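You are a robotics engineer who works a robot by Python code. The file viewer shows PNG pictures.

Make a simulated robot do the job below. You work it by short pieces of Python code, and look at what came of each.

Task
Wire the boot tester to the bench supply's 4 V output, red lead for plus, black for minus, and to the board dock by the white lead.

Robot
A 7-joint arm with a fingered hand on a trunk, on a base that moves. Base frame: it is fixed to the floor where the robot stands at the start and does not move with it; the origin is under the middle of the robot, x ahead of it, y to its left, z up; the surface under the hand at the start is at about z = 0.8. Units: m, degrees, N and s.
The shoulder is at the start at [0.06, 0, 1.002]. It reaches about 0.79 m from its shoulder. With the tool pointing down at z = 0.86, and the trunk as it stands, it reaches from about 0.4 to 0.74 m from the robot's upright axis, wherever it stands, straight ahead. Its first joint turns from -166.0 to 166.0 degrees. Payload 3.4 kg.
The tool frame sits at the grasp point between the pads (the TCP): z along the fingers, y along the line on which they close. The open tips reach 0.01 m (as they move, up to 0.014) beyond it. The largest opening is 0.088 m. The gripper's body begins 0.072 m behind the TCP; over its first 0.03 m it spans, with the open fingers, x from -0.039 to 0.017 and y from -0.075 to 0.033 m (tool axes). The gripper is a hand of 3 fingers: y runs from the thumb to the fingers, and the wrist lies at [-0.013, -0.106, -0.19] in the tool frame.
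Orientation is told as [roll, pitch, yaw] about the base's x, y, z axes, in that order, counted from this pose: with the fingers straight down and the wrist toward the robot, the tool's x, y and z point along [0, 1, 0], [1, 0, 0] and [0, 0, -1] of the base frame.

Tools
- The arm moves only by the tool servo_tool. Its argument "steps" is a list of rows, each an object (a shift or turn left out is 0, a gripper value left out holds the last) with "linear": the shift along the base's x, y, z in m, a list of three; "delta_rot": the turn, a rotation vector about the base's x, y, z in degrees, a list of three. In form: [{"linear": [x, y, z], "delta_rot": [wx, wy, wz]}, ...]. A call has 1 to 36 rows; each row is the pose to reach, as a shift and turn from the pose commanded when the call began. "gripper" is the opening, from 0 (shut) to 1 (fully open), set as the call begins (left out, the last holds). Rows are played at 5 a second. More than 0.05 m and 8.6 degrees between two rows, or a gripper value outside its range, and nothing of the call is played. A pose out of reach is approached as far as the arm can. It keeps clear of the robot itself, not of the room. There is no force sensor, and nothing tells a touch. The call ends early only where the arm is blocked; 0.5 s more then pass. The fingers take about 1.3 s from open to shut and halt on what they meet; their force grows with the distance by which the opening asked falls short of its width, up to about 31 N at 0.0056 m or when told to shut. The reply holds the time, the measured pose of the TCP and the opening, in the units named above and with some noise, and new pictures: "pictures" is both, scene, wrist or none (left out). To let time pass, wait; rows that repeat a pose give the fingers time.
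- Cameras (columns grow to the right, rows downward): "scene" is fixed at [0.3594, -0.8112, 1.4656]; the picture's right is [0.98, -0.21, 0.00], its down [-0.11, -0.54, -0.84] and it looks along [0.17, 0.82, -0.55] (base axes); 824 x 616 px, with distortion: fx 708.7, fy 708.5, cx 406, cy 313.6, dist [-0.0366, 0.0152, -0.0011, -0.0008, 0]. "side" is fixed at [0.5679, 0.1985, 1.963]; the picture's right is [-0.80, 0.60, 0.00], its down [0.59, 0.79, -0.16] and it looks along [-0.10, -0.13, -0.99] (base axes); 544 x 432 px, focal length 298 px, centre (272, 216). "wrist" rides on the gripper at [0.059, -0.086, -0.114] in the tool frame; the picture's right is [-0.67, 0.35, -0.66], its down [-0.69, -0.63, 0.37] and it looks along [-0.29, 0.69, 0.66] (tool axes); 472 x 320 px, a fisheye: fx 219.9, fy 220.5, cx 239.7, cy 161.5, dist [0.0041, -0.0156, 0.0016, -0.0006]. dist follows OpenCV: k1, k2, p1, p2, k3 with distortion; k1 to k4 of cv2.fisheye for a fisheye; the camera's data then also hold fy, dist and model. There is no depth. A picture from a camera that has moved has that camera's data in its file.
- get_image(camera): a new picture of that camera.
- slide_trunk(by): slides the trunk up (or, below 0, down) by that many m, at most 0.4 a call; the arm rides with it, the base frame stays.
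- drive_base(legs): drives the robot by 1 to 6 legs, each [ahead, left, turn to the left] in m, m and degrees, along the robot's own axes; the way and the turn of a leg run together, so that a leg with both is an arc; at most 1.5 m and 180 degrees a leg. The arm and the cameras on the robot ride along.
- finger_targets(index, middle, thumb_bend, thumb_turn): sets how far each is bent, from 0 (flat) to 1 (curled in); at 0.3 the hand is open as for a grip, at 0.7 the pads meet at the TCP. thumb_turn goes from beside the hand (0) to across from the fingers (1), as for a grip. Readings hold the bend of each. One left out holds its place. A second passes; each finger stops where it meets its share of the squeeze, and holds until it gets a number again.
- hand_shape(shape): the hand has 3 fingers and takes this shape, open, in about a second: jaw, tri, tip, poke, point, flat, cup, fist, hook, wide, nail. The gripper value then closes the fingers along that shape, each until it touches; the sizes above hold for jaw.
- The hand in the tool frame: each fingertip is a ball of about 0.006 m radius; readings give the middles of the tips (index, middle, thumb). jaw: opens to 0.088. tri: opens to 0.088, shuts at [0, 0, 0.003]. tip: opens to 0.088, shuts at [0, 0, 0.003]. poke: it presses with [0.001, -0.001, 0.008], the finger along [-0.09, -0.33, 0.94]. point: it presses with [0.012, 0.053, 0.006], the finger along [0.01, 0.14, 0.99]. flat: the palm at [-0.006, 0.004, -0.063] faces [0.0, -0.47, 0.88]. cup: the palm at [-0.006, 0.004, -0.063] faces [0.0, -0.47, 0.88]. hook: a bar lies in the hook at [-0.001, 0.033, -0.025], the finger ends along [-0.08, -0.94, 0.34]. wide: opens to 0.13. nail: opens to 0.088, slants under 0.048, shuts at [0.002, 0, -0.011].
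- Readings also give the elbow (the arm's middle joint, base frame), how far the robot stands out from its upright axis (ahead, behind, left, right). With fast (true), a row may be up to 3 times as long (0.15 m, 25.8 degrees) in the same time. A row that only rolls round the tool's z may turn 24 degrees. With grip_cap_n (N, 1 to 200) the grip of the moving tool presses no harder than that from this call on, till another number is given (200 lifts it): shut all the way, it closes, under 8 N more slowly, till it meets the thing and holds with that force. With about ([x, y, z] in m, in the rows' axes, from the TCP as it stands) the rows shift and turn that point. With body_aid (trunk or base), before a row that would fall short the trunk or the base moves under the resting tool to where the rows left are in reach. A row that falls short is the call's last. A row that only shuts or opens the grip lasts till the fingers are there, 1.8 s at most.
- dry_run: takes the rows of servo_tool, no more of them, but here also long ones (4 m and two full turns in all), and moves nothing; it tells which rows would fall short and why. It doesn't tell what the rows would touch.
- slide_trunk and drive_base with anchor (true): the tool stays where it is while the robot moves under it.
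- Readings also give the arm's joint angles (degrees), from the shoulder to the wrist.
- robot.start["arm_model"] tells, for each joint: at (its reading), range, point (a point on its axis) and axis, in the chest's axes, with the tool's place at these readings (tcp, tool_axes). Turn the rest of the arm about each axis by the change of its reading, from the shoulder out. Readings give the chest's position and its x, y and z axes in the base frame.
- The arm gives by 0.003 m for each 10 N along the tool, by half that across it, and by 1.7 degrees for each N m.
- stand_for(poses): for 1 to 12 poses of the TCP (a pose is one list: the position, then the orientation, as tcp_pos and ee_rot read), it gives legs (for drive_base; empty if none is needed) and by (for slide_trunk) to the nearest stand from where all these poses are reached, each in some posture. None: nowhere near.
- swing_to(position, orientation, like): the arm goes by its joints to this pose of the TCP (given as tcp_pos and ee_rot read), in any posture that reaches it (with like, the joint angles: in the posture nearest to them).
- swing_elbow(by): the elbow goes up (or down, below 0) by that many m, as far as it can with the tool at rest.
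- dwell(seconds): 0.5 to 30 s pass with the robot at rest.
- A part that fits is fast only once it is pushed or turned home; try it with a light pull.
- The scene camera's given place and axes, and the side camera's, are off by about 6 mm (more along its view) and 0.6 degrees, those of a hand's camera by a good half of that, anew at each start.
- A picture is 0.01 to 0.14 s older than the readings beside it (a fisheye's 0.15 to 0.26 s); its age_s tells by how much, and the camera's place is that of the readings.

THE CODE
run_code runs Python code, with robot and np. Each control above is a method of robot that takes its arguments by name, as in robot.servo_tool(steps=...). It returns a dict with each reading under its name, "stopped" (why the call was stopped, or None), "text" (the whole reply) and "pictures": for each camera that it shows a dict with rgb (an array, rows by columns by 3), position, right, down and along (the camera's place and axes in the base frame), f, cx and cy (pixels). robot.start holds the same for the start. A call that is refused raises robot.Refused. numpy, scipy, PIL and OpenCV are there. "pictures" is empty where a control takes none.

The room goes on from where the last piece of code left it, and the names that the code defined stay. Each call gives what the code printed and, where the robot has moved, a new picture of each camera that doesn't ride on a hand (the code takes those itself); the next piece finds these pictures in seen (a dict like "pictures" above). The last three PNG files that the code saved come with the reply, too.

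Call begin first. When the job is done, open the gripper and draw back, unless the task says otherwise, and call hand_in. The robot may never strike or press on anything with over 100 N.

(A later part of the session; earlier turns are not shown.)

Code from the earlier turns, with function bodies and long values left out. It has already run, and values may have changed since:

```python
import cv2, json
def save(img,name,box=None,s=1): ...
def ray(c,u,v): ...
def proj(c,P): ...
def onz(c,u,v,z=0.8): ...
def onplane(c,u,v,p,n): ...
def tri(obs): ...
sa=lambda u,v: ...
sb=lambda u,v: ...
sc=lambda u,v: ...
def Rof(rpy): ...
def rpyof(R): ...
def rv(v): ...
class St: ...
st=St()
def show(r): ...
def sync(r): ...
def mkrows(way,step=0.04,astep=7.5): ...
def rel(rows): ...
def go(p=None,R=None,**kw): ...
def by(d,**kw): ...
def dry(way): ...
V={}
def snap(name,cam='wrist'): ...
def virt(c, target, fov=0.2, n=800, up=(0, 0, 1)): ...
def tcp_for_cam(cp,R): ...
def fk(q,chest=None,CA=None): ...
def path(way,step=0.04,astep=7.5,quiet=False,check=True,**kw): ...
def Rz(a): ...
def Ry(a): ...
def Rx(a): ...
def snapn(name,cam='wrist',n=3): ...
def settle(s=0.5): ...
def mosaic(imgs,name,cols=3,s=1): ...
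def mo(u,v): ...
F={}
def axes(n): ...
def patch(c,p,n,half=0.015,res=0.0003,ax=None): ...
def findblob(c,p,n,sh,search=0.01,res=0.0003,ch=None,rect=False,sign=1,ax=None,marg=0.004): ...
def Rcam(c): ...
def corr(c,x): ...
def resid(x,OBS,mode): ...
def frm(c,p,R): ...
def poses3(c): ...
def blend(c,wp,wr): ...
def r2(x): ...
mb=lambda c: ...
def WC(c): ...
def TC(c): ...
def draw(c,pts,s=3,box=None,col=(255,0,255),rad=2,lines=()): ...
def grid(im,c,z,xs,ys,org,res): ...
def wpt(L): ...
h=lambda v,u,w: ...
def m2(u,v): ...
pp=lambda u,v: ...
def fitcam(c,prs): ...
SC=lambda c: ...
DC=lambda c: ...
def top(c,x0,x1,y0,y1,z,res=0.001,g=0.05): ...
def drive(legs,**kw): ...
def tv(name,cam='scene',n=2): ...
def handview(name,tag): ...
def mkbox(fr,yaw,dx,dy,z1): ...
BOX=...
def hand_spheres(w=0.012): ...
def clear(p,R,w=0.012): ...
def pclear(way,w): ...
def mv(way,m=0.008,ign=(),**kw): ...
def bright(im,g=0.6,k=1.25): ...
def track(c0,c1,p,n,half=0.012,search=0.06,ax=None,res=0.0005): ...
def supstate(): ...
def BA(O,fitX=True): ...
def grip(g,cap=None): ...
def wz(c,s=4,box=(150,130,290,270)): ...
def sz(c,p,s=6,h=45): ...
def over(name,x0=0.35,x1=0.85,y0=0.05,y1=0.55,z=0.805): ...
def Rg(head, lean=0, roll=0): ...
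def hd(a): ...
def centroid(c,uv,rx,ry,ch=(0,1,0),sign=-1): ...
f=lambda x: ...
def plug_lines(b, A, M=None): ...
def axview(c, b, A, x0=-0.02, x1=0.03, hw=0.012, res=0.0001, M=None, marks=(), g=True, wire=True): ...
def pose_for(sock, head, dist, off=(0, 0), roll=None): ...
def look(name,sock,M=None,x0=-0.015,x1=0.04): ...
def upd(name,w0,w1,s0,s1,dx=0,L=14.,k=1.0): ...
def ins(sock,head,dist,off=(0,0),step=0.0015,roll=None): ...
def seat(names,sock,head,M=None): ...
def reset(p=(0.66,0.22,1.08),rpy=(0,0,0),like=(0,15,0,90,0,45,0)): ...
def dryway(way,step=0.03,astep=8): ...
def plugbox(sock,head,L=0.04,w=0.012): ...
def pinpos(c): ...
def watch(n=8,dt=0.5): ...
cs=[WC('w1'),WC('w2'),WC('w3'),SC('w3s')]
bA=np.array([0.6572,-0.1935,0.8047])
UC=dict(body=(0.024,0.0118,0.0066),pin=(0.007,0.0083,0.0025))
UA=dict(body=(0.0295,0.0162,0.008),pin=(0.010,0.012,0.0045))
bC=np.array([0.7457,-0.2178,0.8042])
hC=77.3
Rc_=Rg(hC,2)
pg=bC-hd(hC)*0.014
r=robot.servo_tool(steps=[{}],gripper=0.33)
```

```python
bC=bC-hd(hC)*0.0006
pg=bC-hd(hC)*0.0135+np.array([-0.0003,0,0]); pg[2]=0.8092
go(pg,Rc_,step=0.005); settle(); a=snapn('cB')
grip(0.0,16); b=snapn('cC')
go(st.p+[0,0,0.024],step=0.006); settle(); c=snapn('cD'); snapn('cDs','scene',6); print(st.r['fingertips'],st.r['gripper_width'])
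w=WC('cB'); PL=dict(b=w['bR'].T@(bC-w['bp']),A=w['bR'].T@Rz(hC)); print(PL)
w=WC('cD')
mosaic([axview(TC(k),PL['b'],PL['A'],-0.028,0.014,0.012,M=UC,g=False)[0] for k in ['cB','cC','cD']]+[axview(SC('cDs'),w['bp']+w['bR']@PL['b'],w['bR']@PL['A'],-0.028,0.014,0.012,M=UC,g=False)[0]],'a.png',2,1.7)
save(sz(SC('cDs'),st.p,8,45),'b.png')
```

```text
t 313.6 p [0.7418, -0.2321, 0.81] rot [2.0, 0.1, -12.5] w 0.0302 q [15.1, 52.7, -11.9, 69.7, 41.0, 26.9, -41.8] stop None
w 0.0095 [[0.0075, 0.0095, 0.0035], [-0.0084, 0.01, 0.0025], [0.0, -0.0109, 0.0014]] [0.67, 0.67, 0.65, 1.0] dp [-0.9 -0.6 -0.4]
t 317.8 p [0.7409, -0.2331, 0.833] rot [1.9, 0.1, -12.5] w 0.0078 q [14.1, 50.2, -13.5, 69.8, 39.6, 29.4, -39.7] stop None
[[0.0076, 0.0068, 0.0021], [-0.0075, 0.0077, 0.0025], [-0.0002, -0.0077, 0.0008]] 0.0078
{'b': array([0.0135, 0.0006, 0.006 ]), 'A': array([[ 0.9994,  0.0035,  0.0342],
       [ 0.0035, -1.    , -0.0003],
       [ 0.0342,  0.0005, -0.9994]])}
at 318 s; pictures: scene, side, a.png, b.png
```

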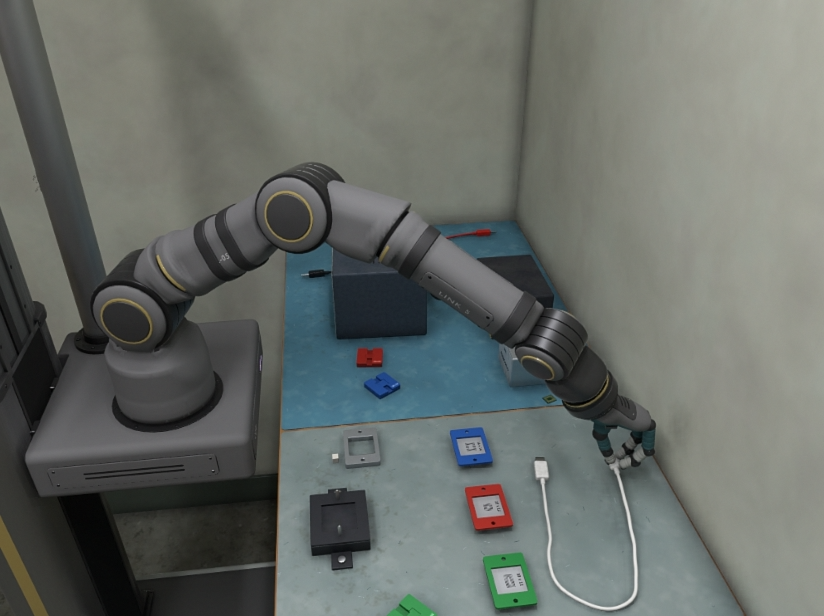

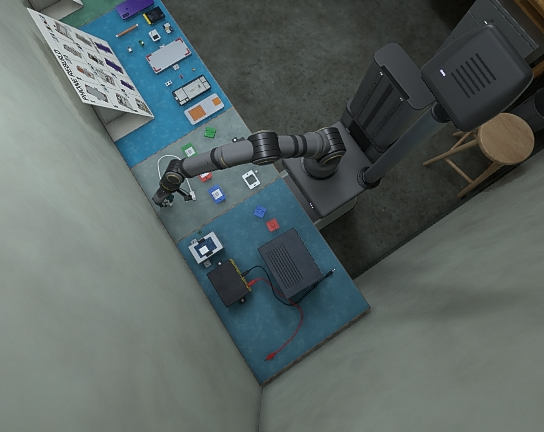

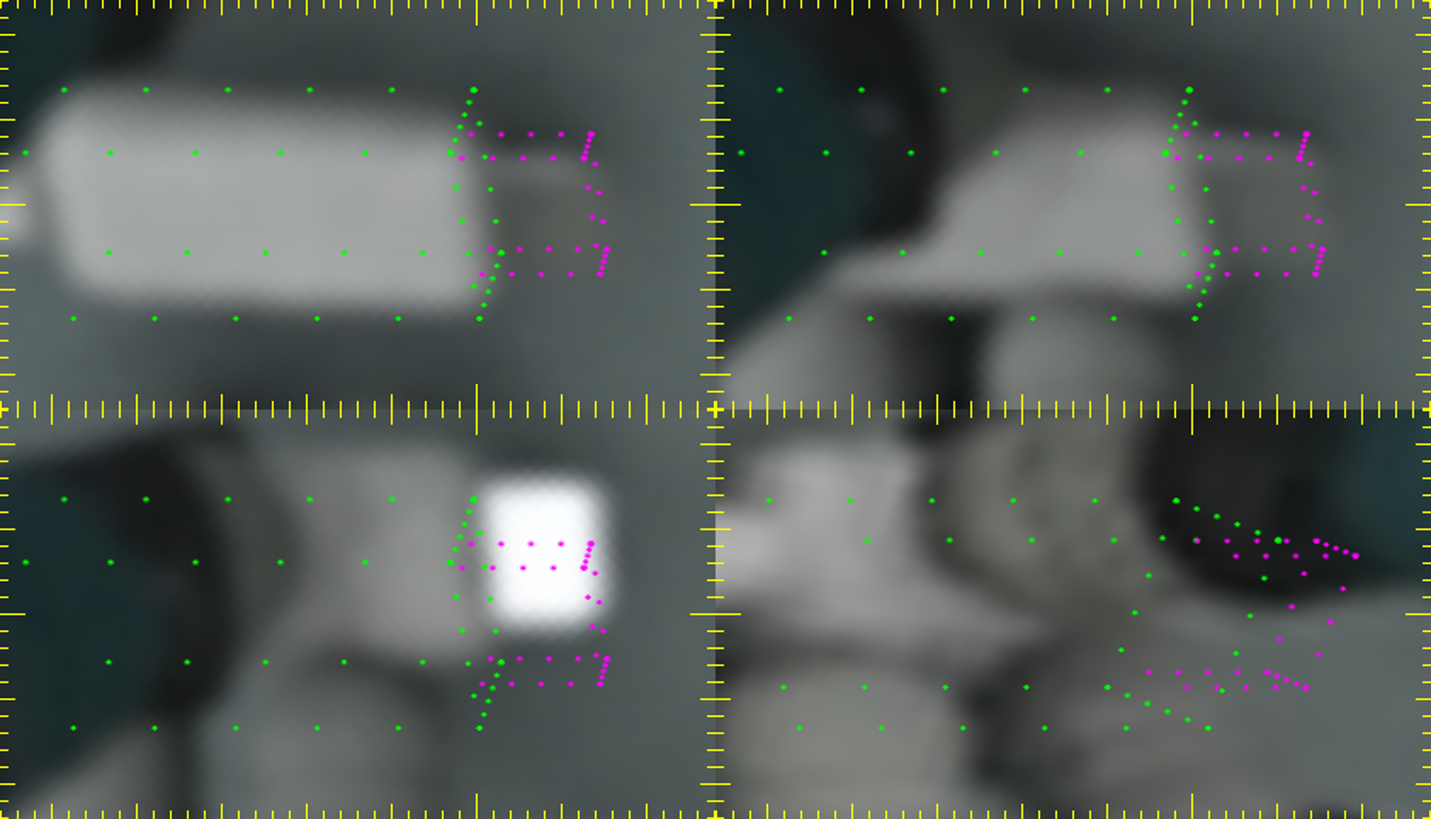

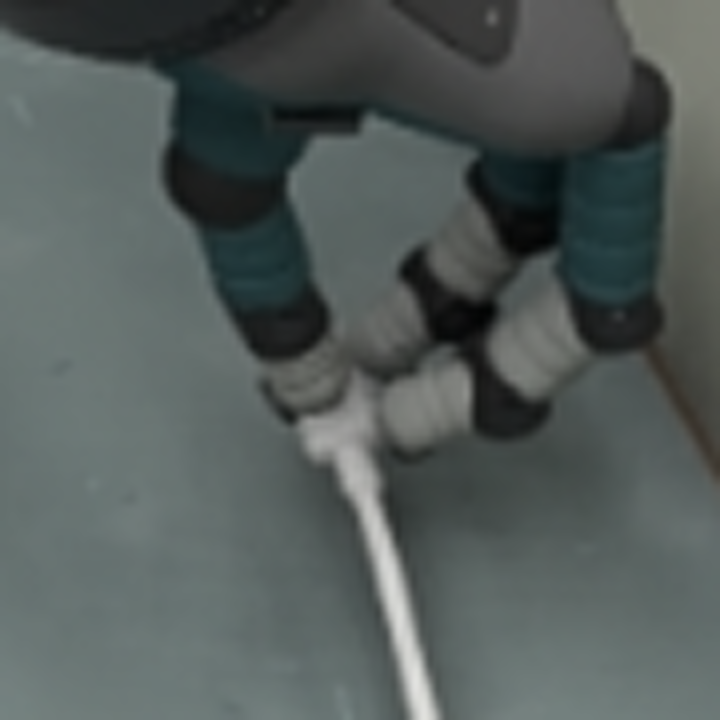

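```python
go([st.p[0],st.p[1],0.8130],step=0.005); settle(); snapn('cE')
grip(0.33); snapn('cF')
go(st.p+[0,0,0.02],step=0.008); settle(); snapn('cG'); snapn('cGs','scene',4)
mosaic([axview(c,bC,Rz(hC),-0.032,0.013,0.014,M=UC,g=False)[0] for c in [WC('cE'),WC('cF'),WC('cG'),SC('cGs')]],'a.png',2,1.6)
```

```text
t 319.6 p [0.7409, -0.2311, 0.8141] rot [2.0, 0.0, -12.5] w 0.0078 q [15.1, 52.2, -11.9, 69.8, 40.4, 27.3, -41.3] stop None
w 0.029 [[0.0078, 0.0205, 0.0027], [-0.0076, 0.0197, 0.003], [-0.0006, -0.02, 0.0028]] [0.57, 0.57, 0.57, 1.0] dp [-1.5  0.5  0.9]
t 322.8 p [0.7421, -0.2328, 0.8325] rot [2.0, 0.0, -12.5] w 0.0292 q [14.3, 50.3, -13.2, 69.7, 39.3, 29.4, -39.5] stop None
at 323 s; pictures: scene, side, a.png
```

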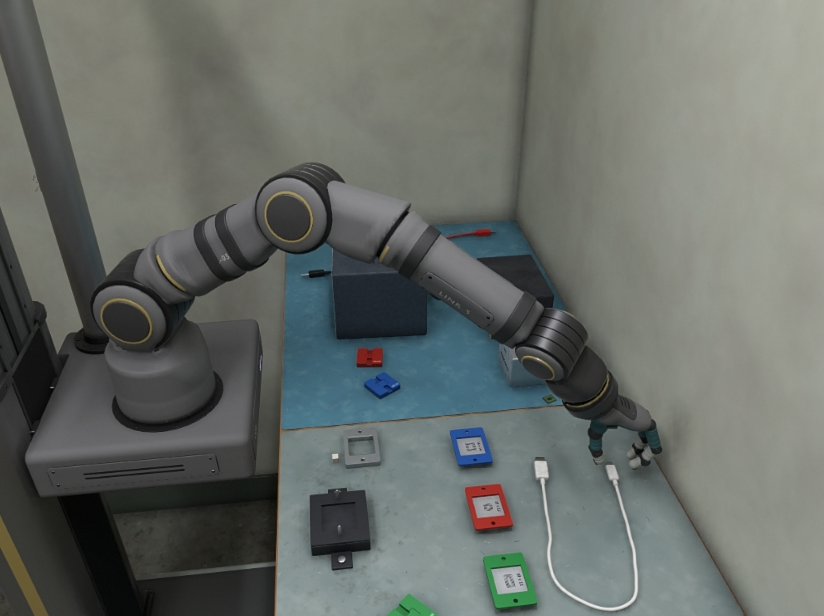

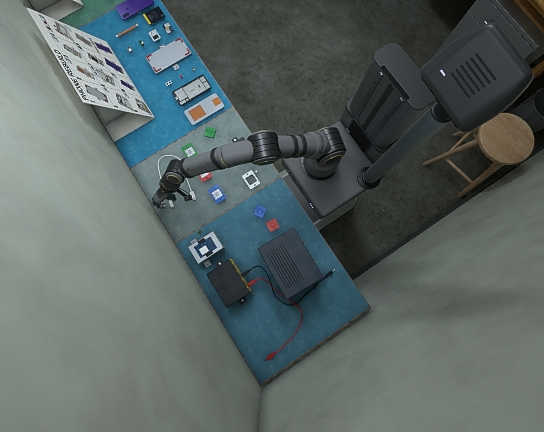

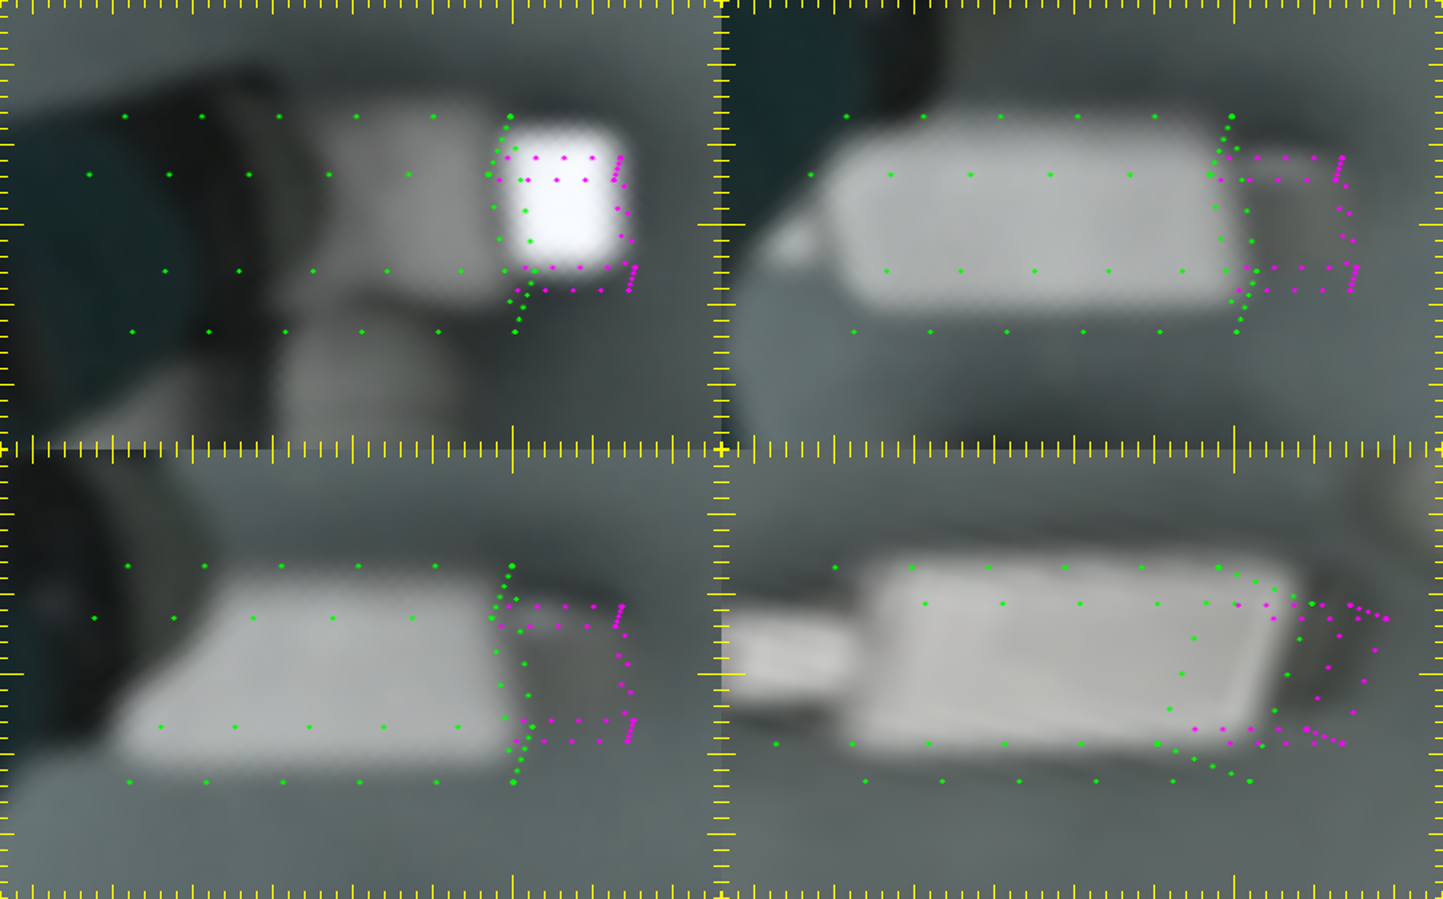

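```python
bC=bC+Rz(hC)@np.array([0,0.0012,0]); hC=77.8
Rc_=Rg(hC,1,-4)
grip(0.19)
pg=bC-hd(hC)*0.0135+Rz(hC)@np.array([0,0.0003,0]); pg[2]=0.8092
go(pg+[0,0,0.008],Rc_,step=0.005)
for z in [0.8095,0.8085,0.8075]:
    go([pg[0],pg[1],z],step=0.003,quiet=True); settle(); print(z,st.r['tcp_pos'],st.r['ee_rot'],st.r['fingertips'])
a=snapn('cB')
grip(0.0,12); b=snapn('cC')
go(st.p+[0,0,0.012],step=0.003); settle(); c=snapn('cD'); snapn('cDs','scene',6); print(st.r['fingertips'],st.r['gripper_width'])
w=WC('cB'); PL=dict(b=w['bR'].T@(bC-w['bp']),A=w['bR'].T@Rz(hC)); print(PL)
w=WC('cD')
mosaic([axview(TC(k),PL['b'],PL['A'],-0.028,0.014,0.012,M=UC,g=False)[0] for k in ['cB','cC','cD']]+[axview(SC('cDs'),w['bp']+w['bR']@PL['b'],w['bR']@PL['A'],-0.028,0.014,0.012,M=UC,g=False)[0]],'a.png',2,1.7)
save(sz(SC('cDs'),st.p,12,30),'b.png')
```

```text
w 0.0182 [[0.0067, 0.0144, 0.0024], [-0.0066, 0.0143, 0.0034], [0.0007, -0.0154, 0.002]] [0.63, 0.63, 0.61, 1.0] dp [-0.1 -1.3 -0.3]
t 326.4 p [0.7399, -0.2326, 0.8187] rot [0.8, -3.8, -12.5] w 0.0182 q [17.9, 48.8, -6.8, 75.9, 42.9, 19.9, -47.7] stop None
0.8095 [0.7412, -0.2323, 0.8115] [1.0, -3.7, -12.5] [[0.0067, 0.0144, 0.0024], [-0.0066, 0.0143, 0.0034], [0.0004, -0.0156, 0.0028]]
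0.8085 [0.7409, -0.2321, 0.8112] [1.0, -3.7, -12.5] [[0.0067, 0.0144, 0.0024], [-0.0066, 0.0143, 0.0034], [0.0004, -0.0156, 0.0028]]
0.8075 [0.7406, -0.2317, 0.8104] [1.0, -3.7, -12.5] [[0.0067, 0.0144, 0.0024], [-0.0066, 0.0143, 0.0034], [0.0007, -0.0155, 0.0011]]
w 0.0087 [[0.0069, 0.0092, 0.0025], [-0.0077, 0.008, 0.0027], [0.0004, -0.0117, 0.0022]] [0.69, 0.68, 0.65, 1.0] dp [-1.6 -0.8  4. ]
t 332.6 p [0.7409, -0.2317, 0.8201] rot [0.8, -3.8, -12.4] w 0.0075 q [17.8, 48.7, -7.0, 75.8, 42.5, 20.2, -47.3] stop None
[[0.0075, 0.008, 0.0038], [-0.0083, 0.009, 0.0042], [0.0002, -0.0072, -0.0001]] 0.0075
{'b': array([0.0137, 0.0005, 0.0052]), 'A': array([[ 0.9999, -0.0028,  0.0163],
       [-0.0039, -0.9978,  0.066 ],
       [ 0.0161, -0.066 , -0.9977]])}
at 333 s; pictures: scene, side, a.png, b.png
```

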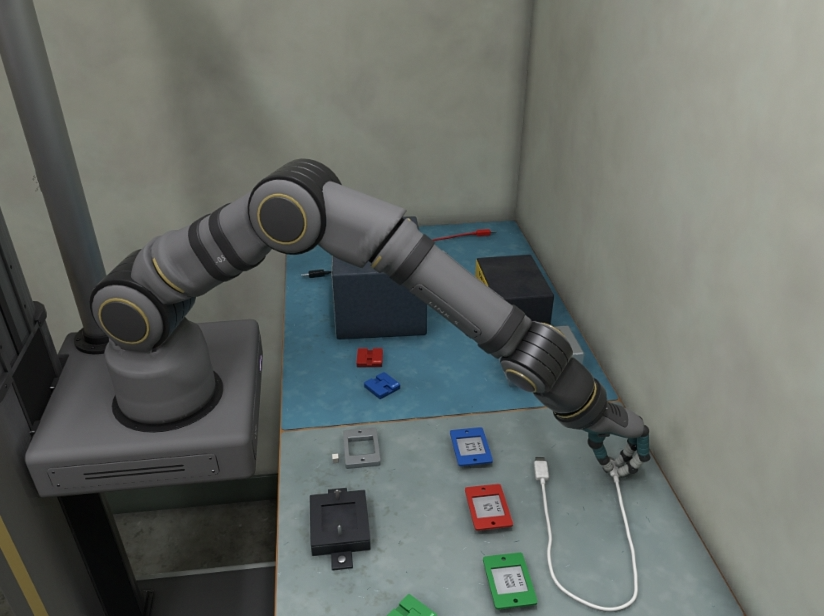

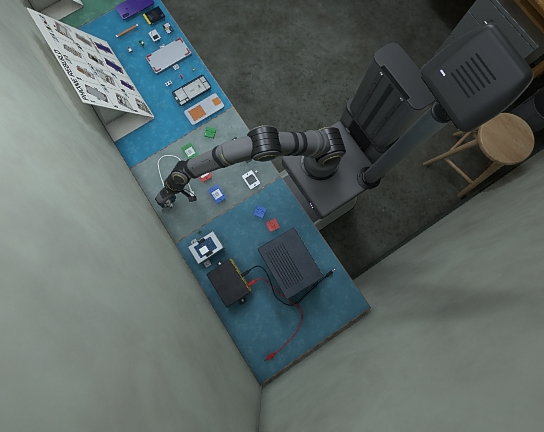

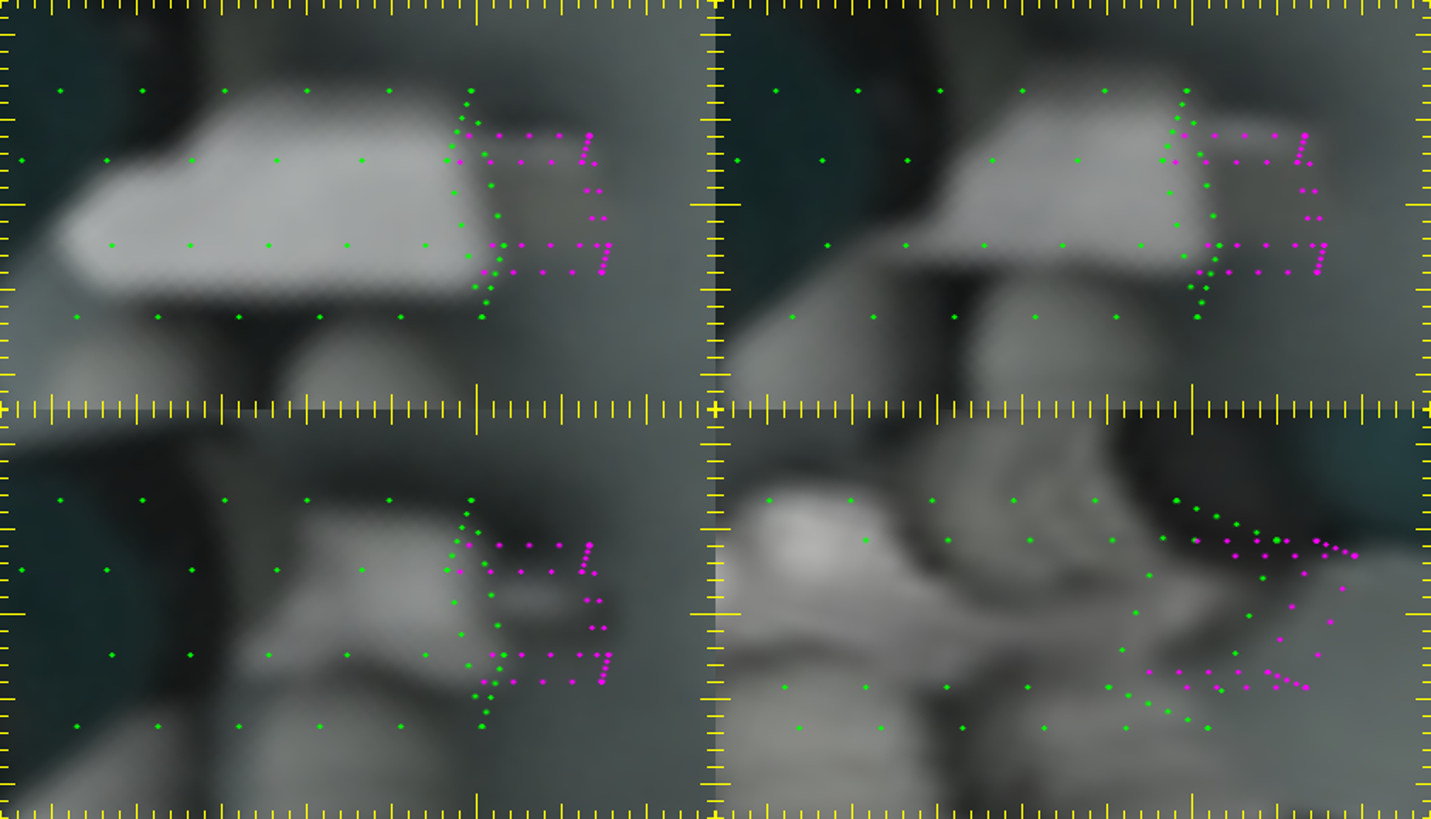

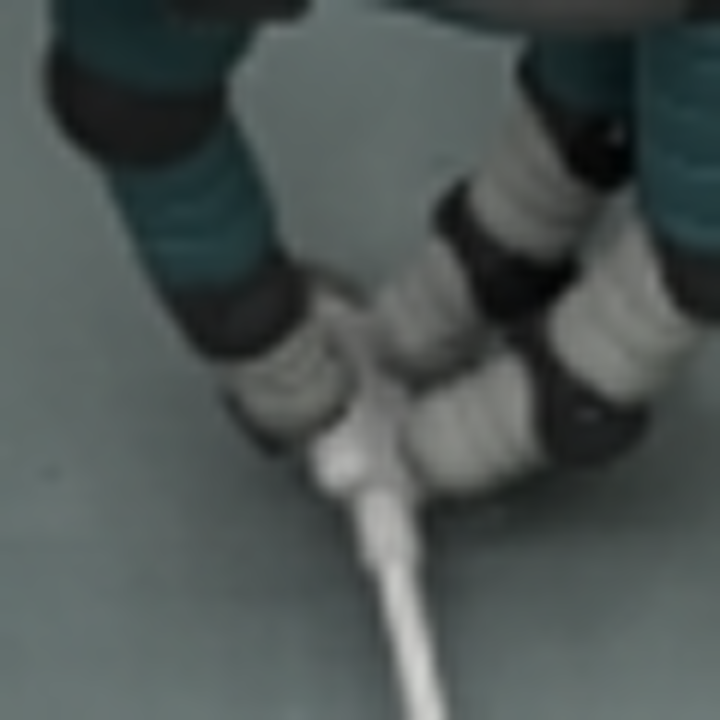

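```python
go([st.p[0],st.p[1],0.8135],step=0.003); settle()
grip(0.33)
go(st.p+[0,0,0.025],Rg(hC,0,0),step=0.008); settle(); snapn('cG'); snapn('cGs','scene',4)
ims=[axview(c,bC,Rz(hC),-0.032,0.013,0.014,M=UC,g=False)[0] for c in [WC('cG'),SC('cGs')]]
go(st.p+[-0.02,0,0.03])
r=robot.hand_shape(shape='nail'); st.r=r; print(r['gripper_width'],r['fingertips'])
grip(0.25); snapn('nw'); s=tv('ns',n=4)
mosaic(ims,'a.png',2,1.6); mosaic([sz(s,st.p,10,35),cv2.resize(bright(wz(V['nw'],5)),(700,700))],'b.png',2)
```

```text
t 333.9 p [0.7413, -0.2323, 0.8142] rot [0.8, -3.9, -12.7] w 0.0074 q [18.3, 49.2, -6.2, 75.7, 42.8, 19.5, -47.9] stop None
w 0.0289 [[0.007, 0.0203, 0.003], [-0.0076, 0.021, 0.003], [-0.0005, -0.0204, 0.002]] [0.57, 0.57, 0.57, 1.0] dp [ 0.7 -0.9  0.4]
t 337.7 p [0.7408, -0.2319, 0.8389] rot [0.1, 0.2, -12.1] w 0.0289 q [13.0, 49.1, -14.3, 70.7, 37.7, 28.9, -38.6] stop None
t 339.0 p [0.7213, -0.2315, 0.8679] rot [0.2, 0.1, -12.1] w 0.0289 q [13.0, 42.3, -14.7, 76.6, 36.8, 29.9, -39.3] stop None
0.0848 [[0.0011, 0.0477, 0.0022], [-0.0083, -0.0035, -0.035], [0.0005, -0.0487, 0.0018]]
w 0.0226 [[0.0017, 0.0166, -0.0115], [-0.0062, -0.0041, -0.0404], [0.0016, -0.0175, -0.0118]] [0.71, 0.93, 0.5, 1.0] dp [-0.3 -0.1 -0.6]
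at 343 s; pictures: scene, side, a.png, b.png
```

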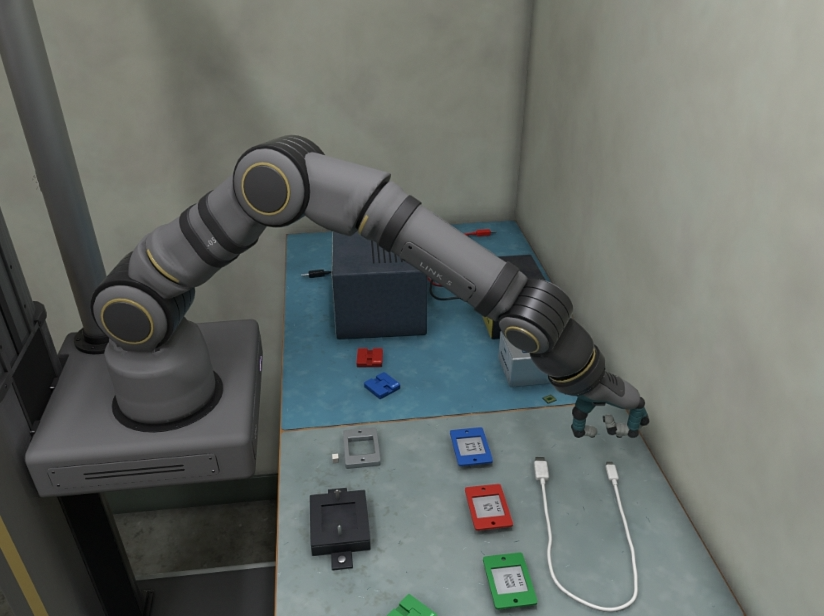

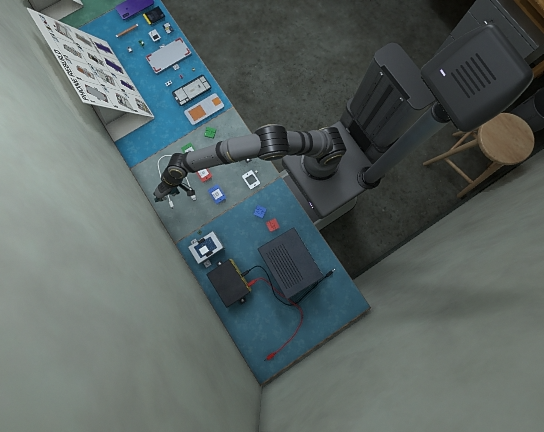

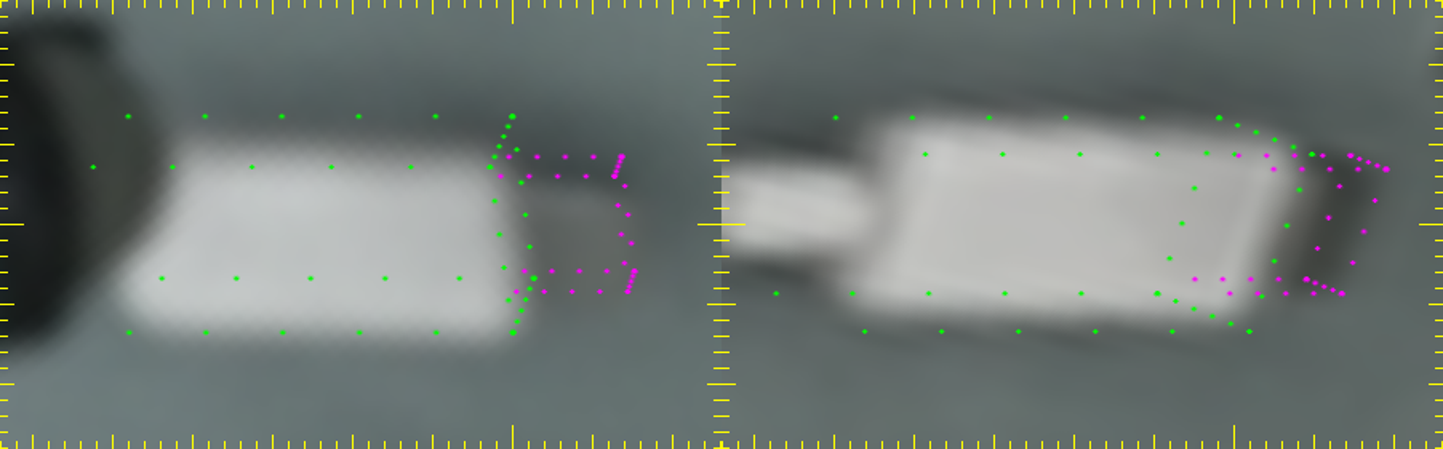

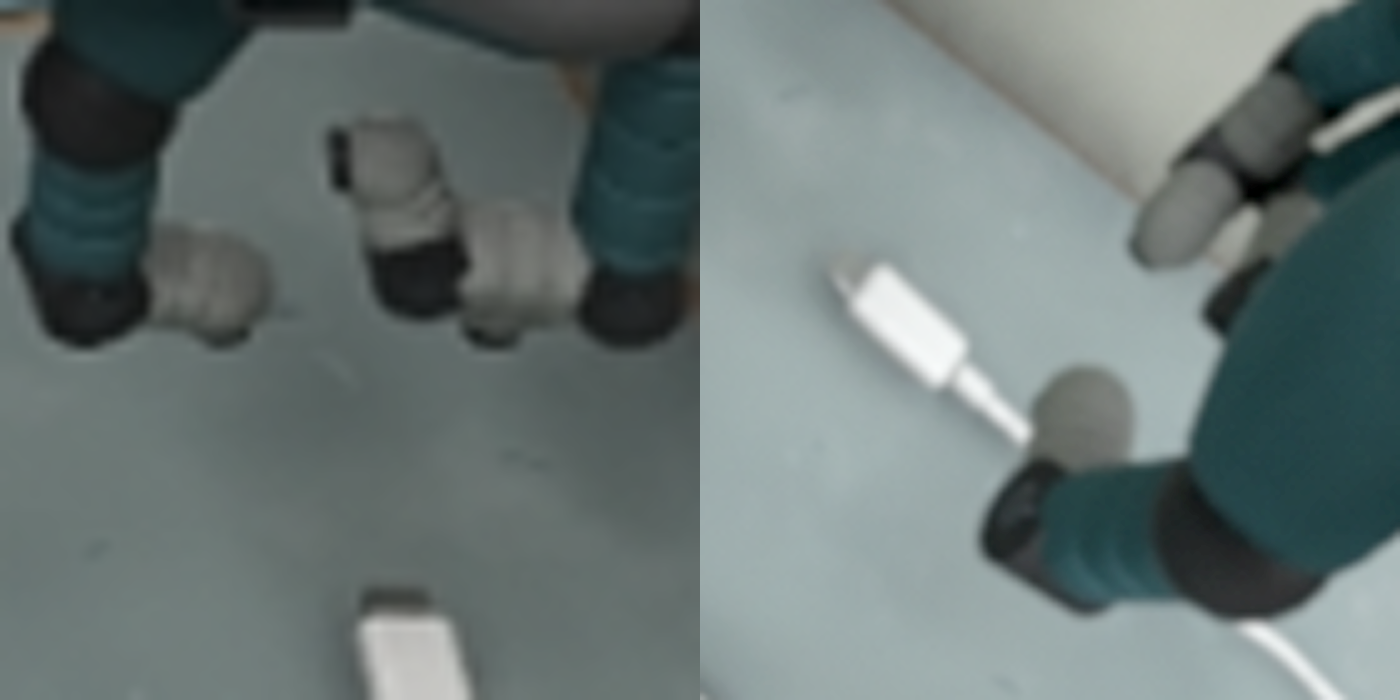

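```python
bC=bC+Rz(hC)@np.array([0.0,-0.0004,0]); hC=76.8
Rn=Rg(hC,0,0)
mid=np.array([0.0016,-0.0004,-0.0116])
tgt=bC-hd(hC)*0.013
def npose(z): return np.array([tgt[0],tgt[1],z])-Rn@mid
go(npose(0.83),Rn); go(npose(0.815),step=0.005)
for z in [0.810,0.808,0.807,0.806,0.805]:
    go(npose(z),step=0.003,quiet=True); settle(); print(z,((np.array(st.r['tcp_pos'])-st.p)*1000).round(1),st.r['ee_rot'],st.r['fingertips'])
a=snapn('cB'); s=tv('ns',n=4)
mosaic([sz(s,st.p,10,35),cv2.resize(bright(wz(a,5)),(700,700))],'b.png',2)
mosaic([axview(WC('cB'),bC,Rz(hC),-0.032,0.013,0.016,M=UC,g=False)[0]],'a.png',1,1.6)
```

```text
t 343.5 p [0.7427, -0.2331, 0.818] rot [0.2, 0.3, -13.3] w 0.0226 q [13.5, 51.6, -13.3, 70.2, 37.7, 26.6, -38.2] stop None
t 344.5 p [0.7418, -0.2327, 0.8038] rot [0.2, 0.3, -13.3] w 0.0226 q [14.3, 52.9, -11.9, 70.6, 38.4, 24.6, -39.5] stop None
0.81 [-0.  -1.4 -0.3] [0.2, 0.3, -13.3] [[0.0017, 0.0166, -0.0115], [-0.0062, -0.0041, -0.0404], [0.0016, -0.0175, -0.0118]]
0.808 [ 0.1  0.6 -0.3] [0.2, 0.3, -13.3] [[0.0017, 0.0166, -0.0115], [-0.0062, -0.0041, -0.0404], [0.0016, -0.0175, -0.0118]]
0.807 [0.2 0.7 0.4] [0.2, 0.3, -13.3] [[0.0017, 0.0166, -0.0115], [-0.0062, -0.0041, -0.0404], [0.0016, -0.0175, -0.0118]]
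0.806 [-1.3 -0.5  0.2] [0.3, 0.2, -13.3] [[0.0024, 0.0165, -0.0114], [-0.0062, -0.0041, -0.0404], [0.0016, -0.0175, -0.0118]]
0.805 [-1.3 -0.4  1.5] [0.3, -0.2, -13.3] [[0.0015, 0.017, -0.0113], [-0.0062, -0.0041, -0.0404], [0.0016, -0.0175, -0.0118]]
at 350 s; pictures: scene, side, b.png, a.png
```

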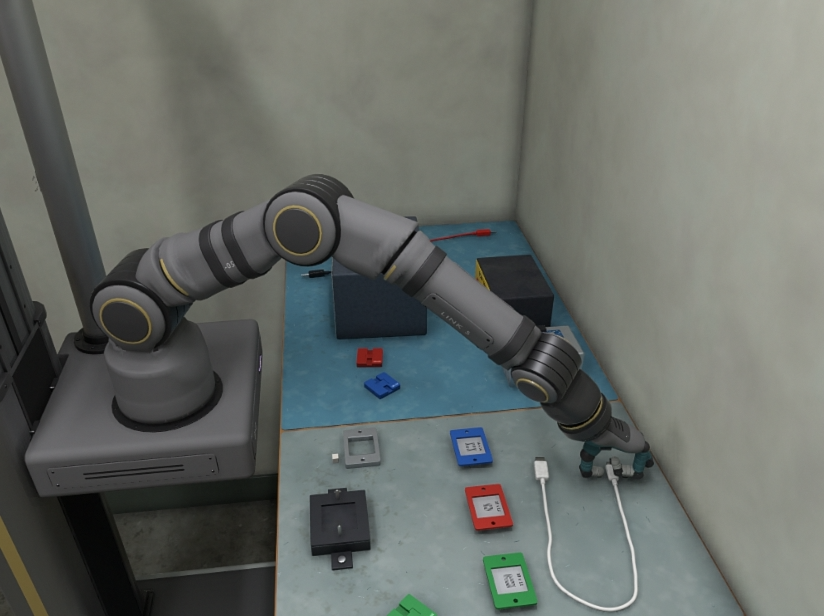

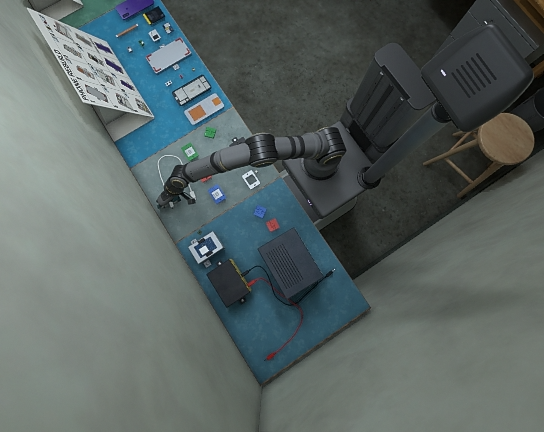

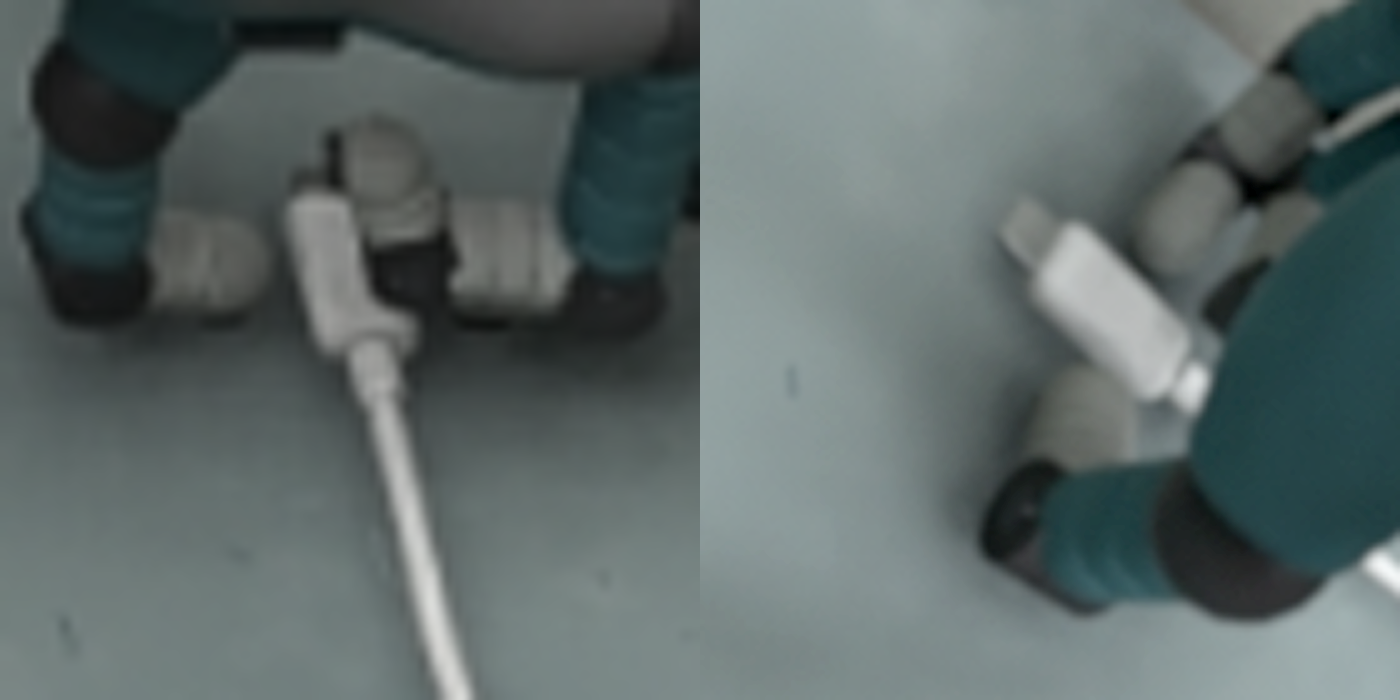

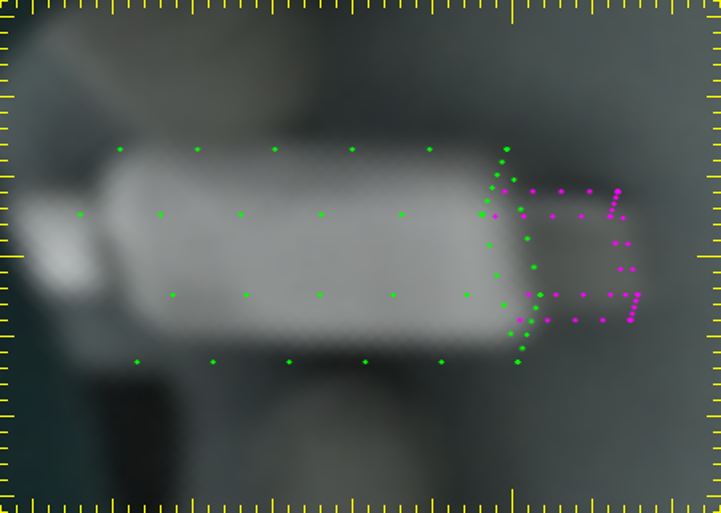

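```python
go(npose(0.8042),step=0.003,quiet=True)
grip(0.0,5); b=snapn('cC'); s1=tv('ns',n=4)
go(st.p+[0,0,0.016],step=0.008); settle(); c=snapn('cD'); snapn('cDs','scene',6); print(st.r['fingertips'],st.r['gripper_width'])
w=WC('cB'); PL=dict(b=w['bR'].T@(bC-w['bp']),A=w['bR'].T@Rz(hC)); print(PL)
w=WC('cD')
mosaic([axview(TC(k),PL['b'],PL['A'],-0.028,0.014,0.012,M=UC,g=False)[0] for k in ['cB','cC','cD']]+[axview(SC('cDs'),w['bp']+w['bR']@PL['b'],w['bR']@PL['A'],-0.028,0.014,0.012,M=UC,g=False)[0]],'a.png',2,1.7)
mosaic([sz(s1,st.p,12,30),sz(SC('cDs'),st.p+[0,0,0.01],12,30)],'b.png',2)
```

```text
w 0.0105 [[0.0035, 0.0096, -0.0108], [-0.0076, -0.0034, -0.0463], [0.0023, -0.0122, -0.0118]] [0.74, 0.98, 0.5, 1.0] dp [-0.4 -2.3  1.9]
t 353.5 p [0.7414, -0.2331, 0.8068] rot [0.2, 0.2, -13.3] w 0.01 q [14.3, 52.4, -12.1, 70.6, 37.9, 25.2, -39.0] stop None
[[0.0031, 0.0092, -0.0116], [-0.0068, -0.0014, -0.0481], [0.0023, -0.0122, -0.0118]] 0.0099
{'b': array([ 0.0148,  0.0001, -0.0099]), 'A': array([[ 1.    , -0.0008,  0.0042],
       [-0.0008, -1.    ,  0.0022],
       [ 0.0042, -0.0022, -1.    ]])}
at 354 s; pictures: scene, side, a.png, b.png
```

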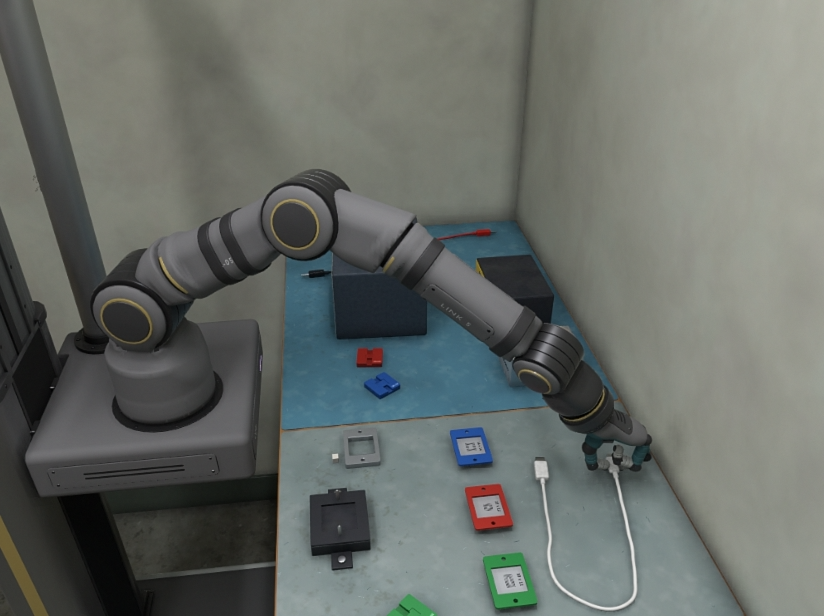

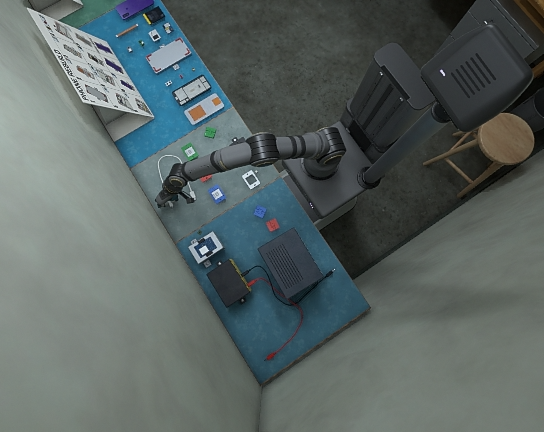

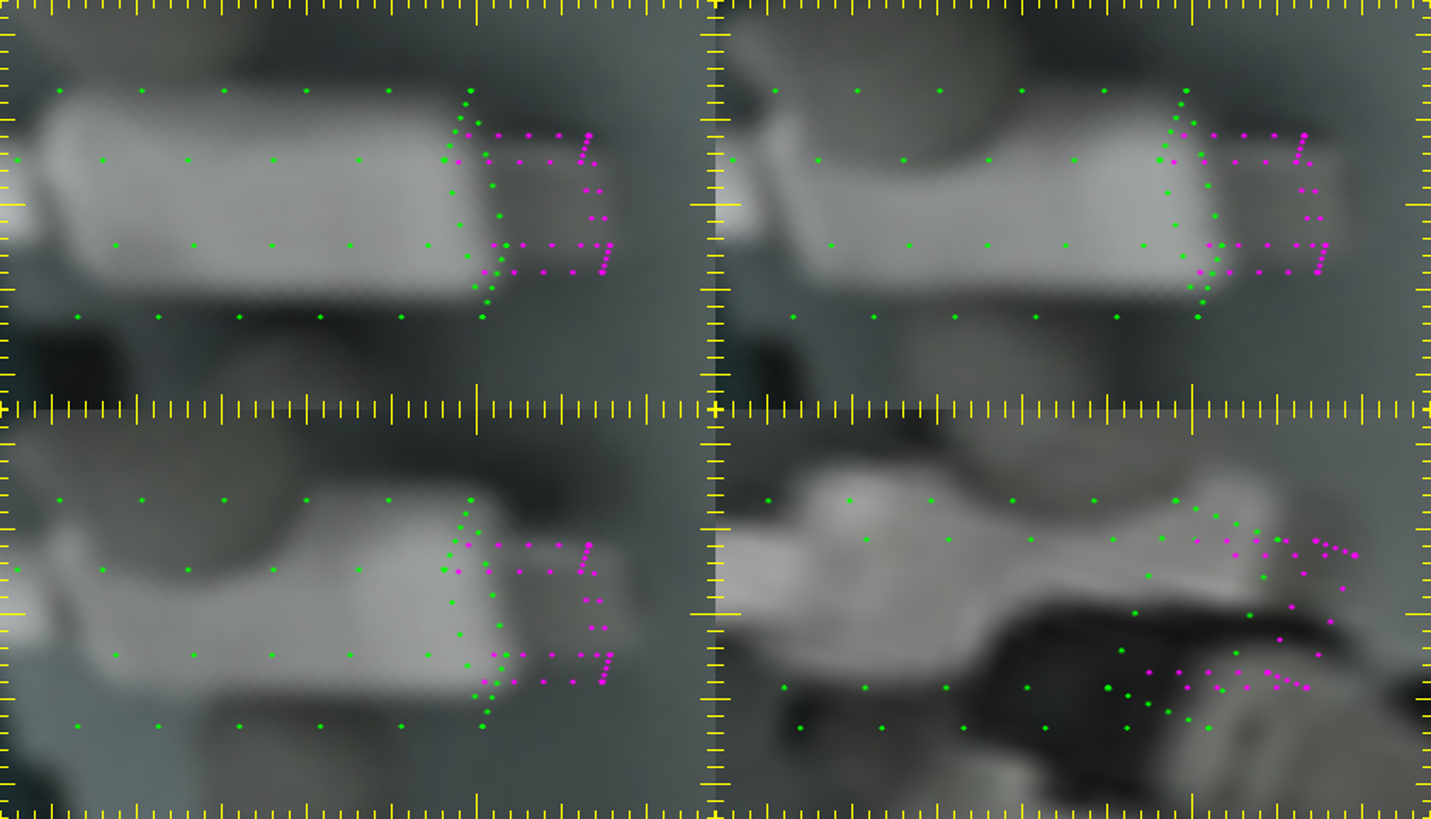

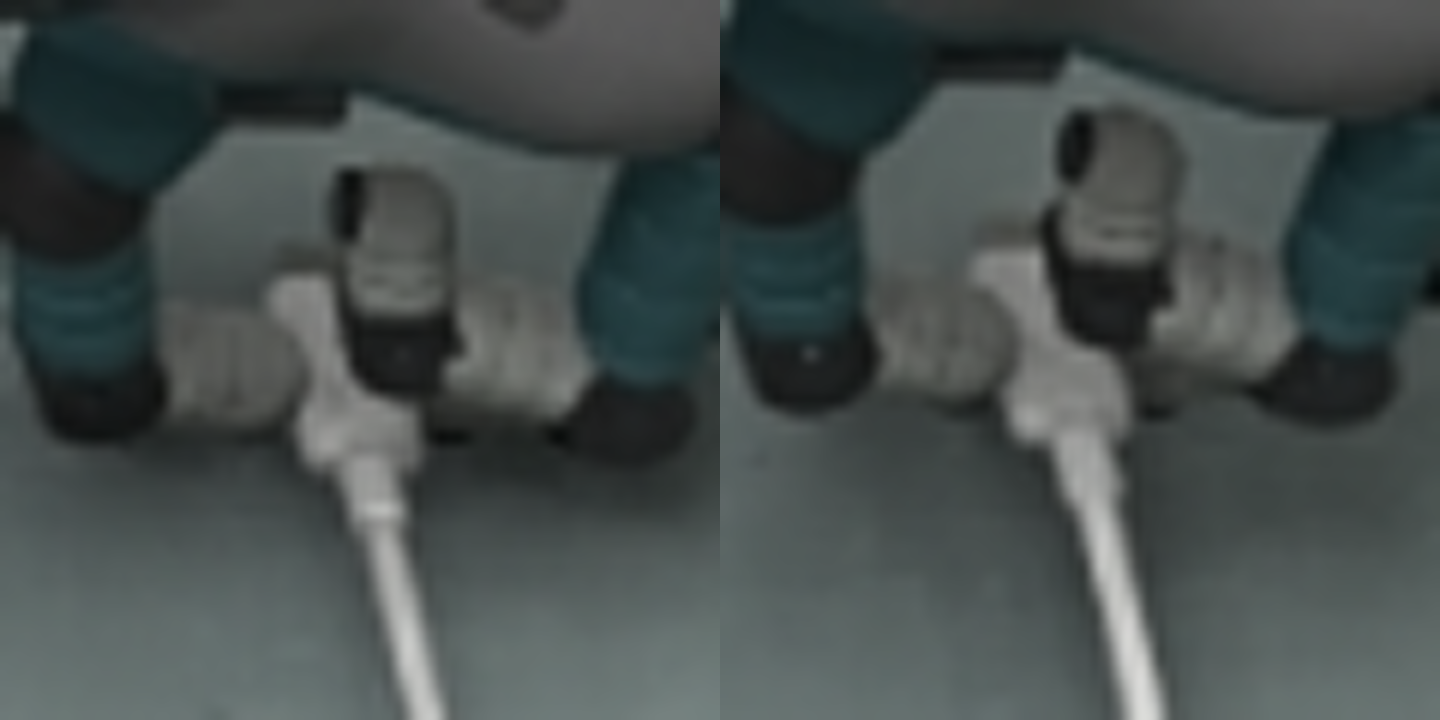

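```python
PL['b']=PL['b']+PL['A']@np.array([0.0013,0.0009,0])
ims=[axview(TC('cD'),PL['b'],PL['A'],-0.028,0.014,0.012,M=UC,g=False)[0]]; im2=[]
for f in [7,9]:
    grip(0.0,f); settle(1.0); snapn('cE'); s1=tv('ns',n=4); print(st.r['fingertips'],st.r['gripper_width'])
    ims.append(axview(TC('cE'),PL['b'],PL['A'],-0.028,0.014,0.012,M=UC,g=False)[0]); im2.append(sz(s1,st.p+[0,0,0.01],12,30))
mosaic(ims,'a.png',3,1.2); mosaic(im2,'b.png',2)
```

```text
w 0.0086 [[0.0032, 0.0089, -0.0101], [-0.0072, -0.0009, -0.0484], [0.0023, -0.0122, -0.0118]] [0.74, 1.0, 0.5, 1.0] dp [-0.3 -0.6 -1.7]
[[0.0032, 0.0089, -0.0101], [-0.0072, -0.0009, -0.0484], [0.0023, -0.0122, -0.0118]] 0.0086
w 0.0086 [[0.0023, 0.0093, -0.0111], [-0.0072, -0.0009, -0.0484], [0.0023, -0.0122, -0.0118]] [0.74, 1.0, 0.5, 1.0] dp [-0.3 -0.6 -1.7]
[[0.0023, 0.0093, -0.0111], [-0.0072, -0.0009, -0.0484], [0.0023, -0.0122, -0.0118]] 0.0086
at 358 s; pictures: scene, side, a.png, b.png
```

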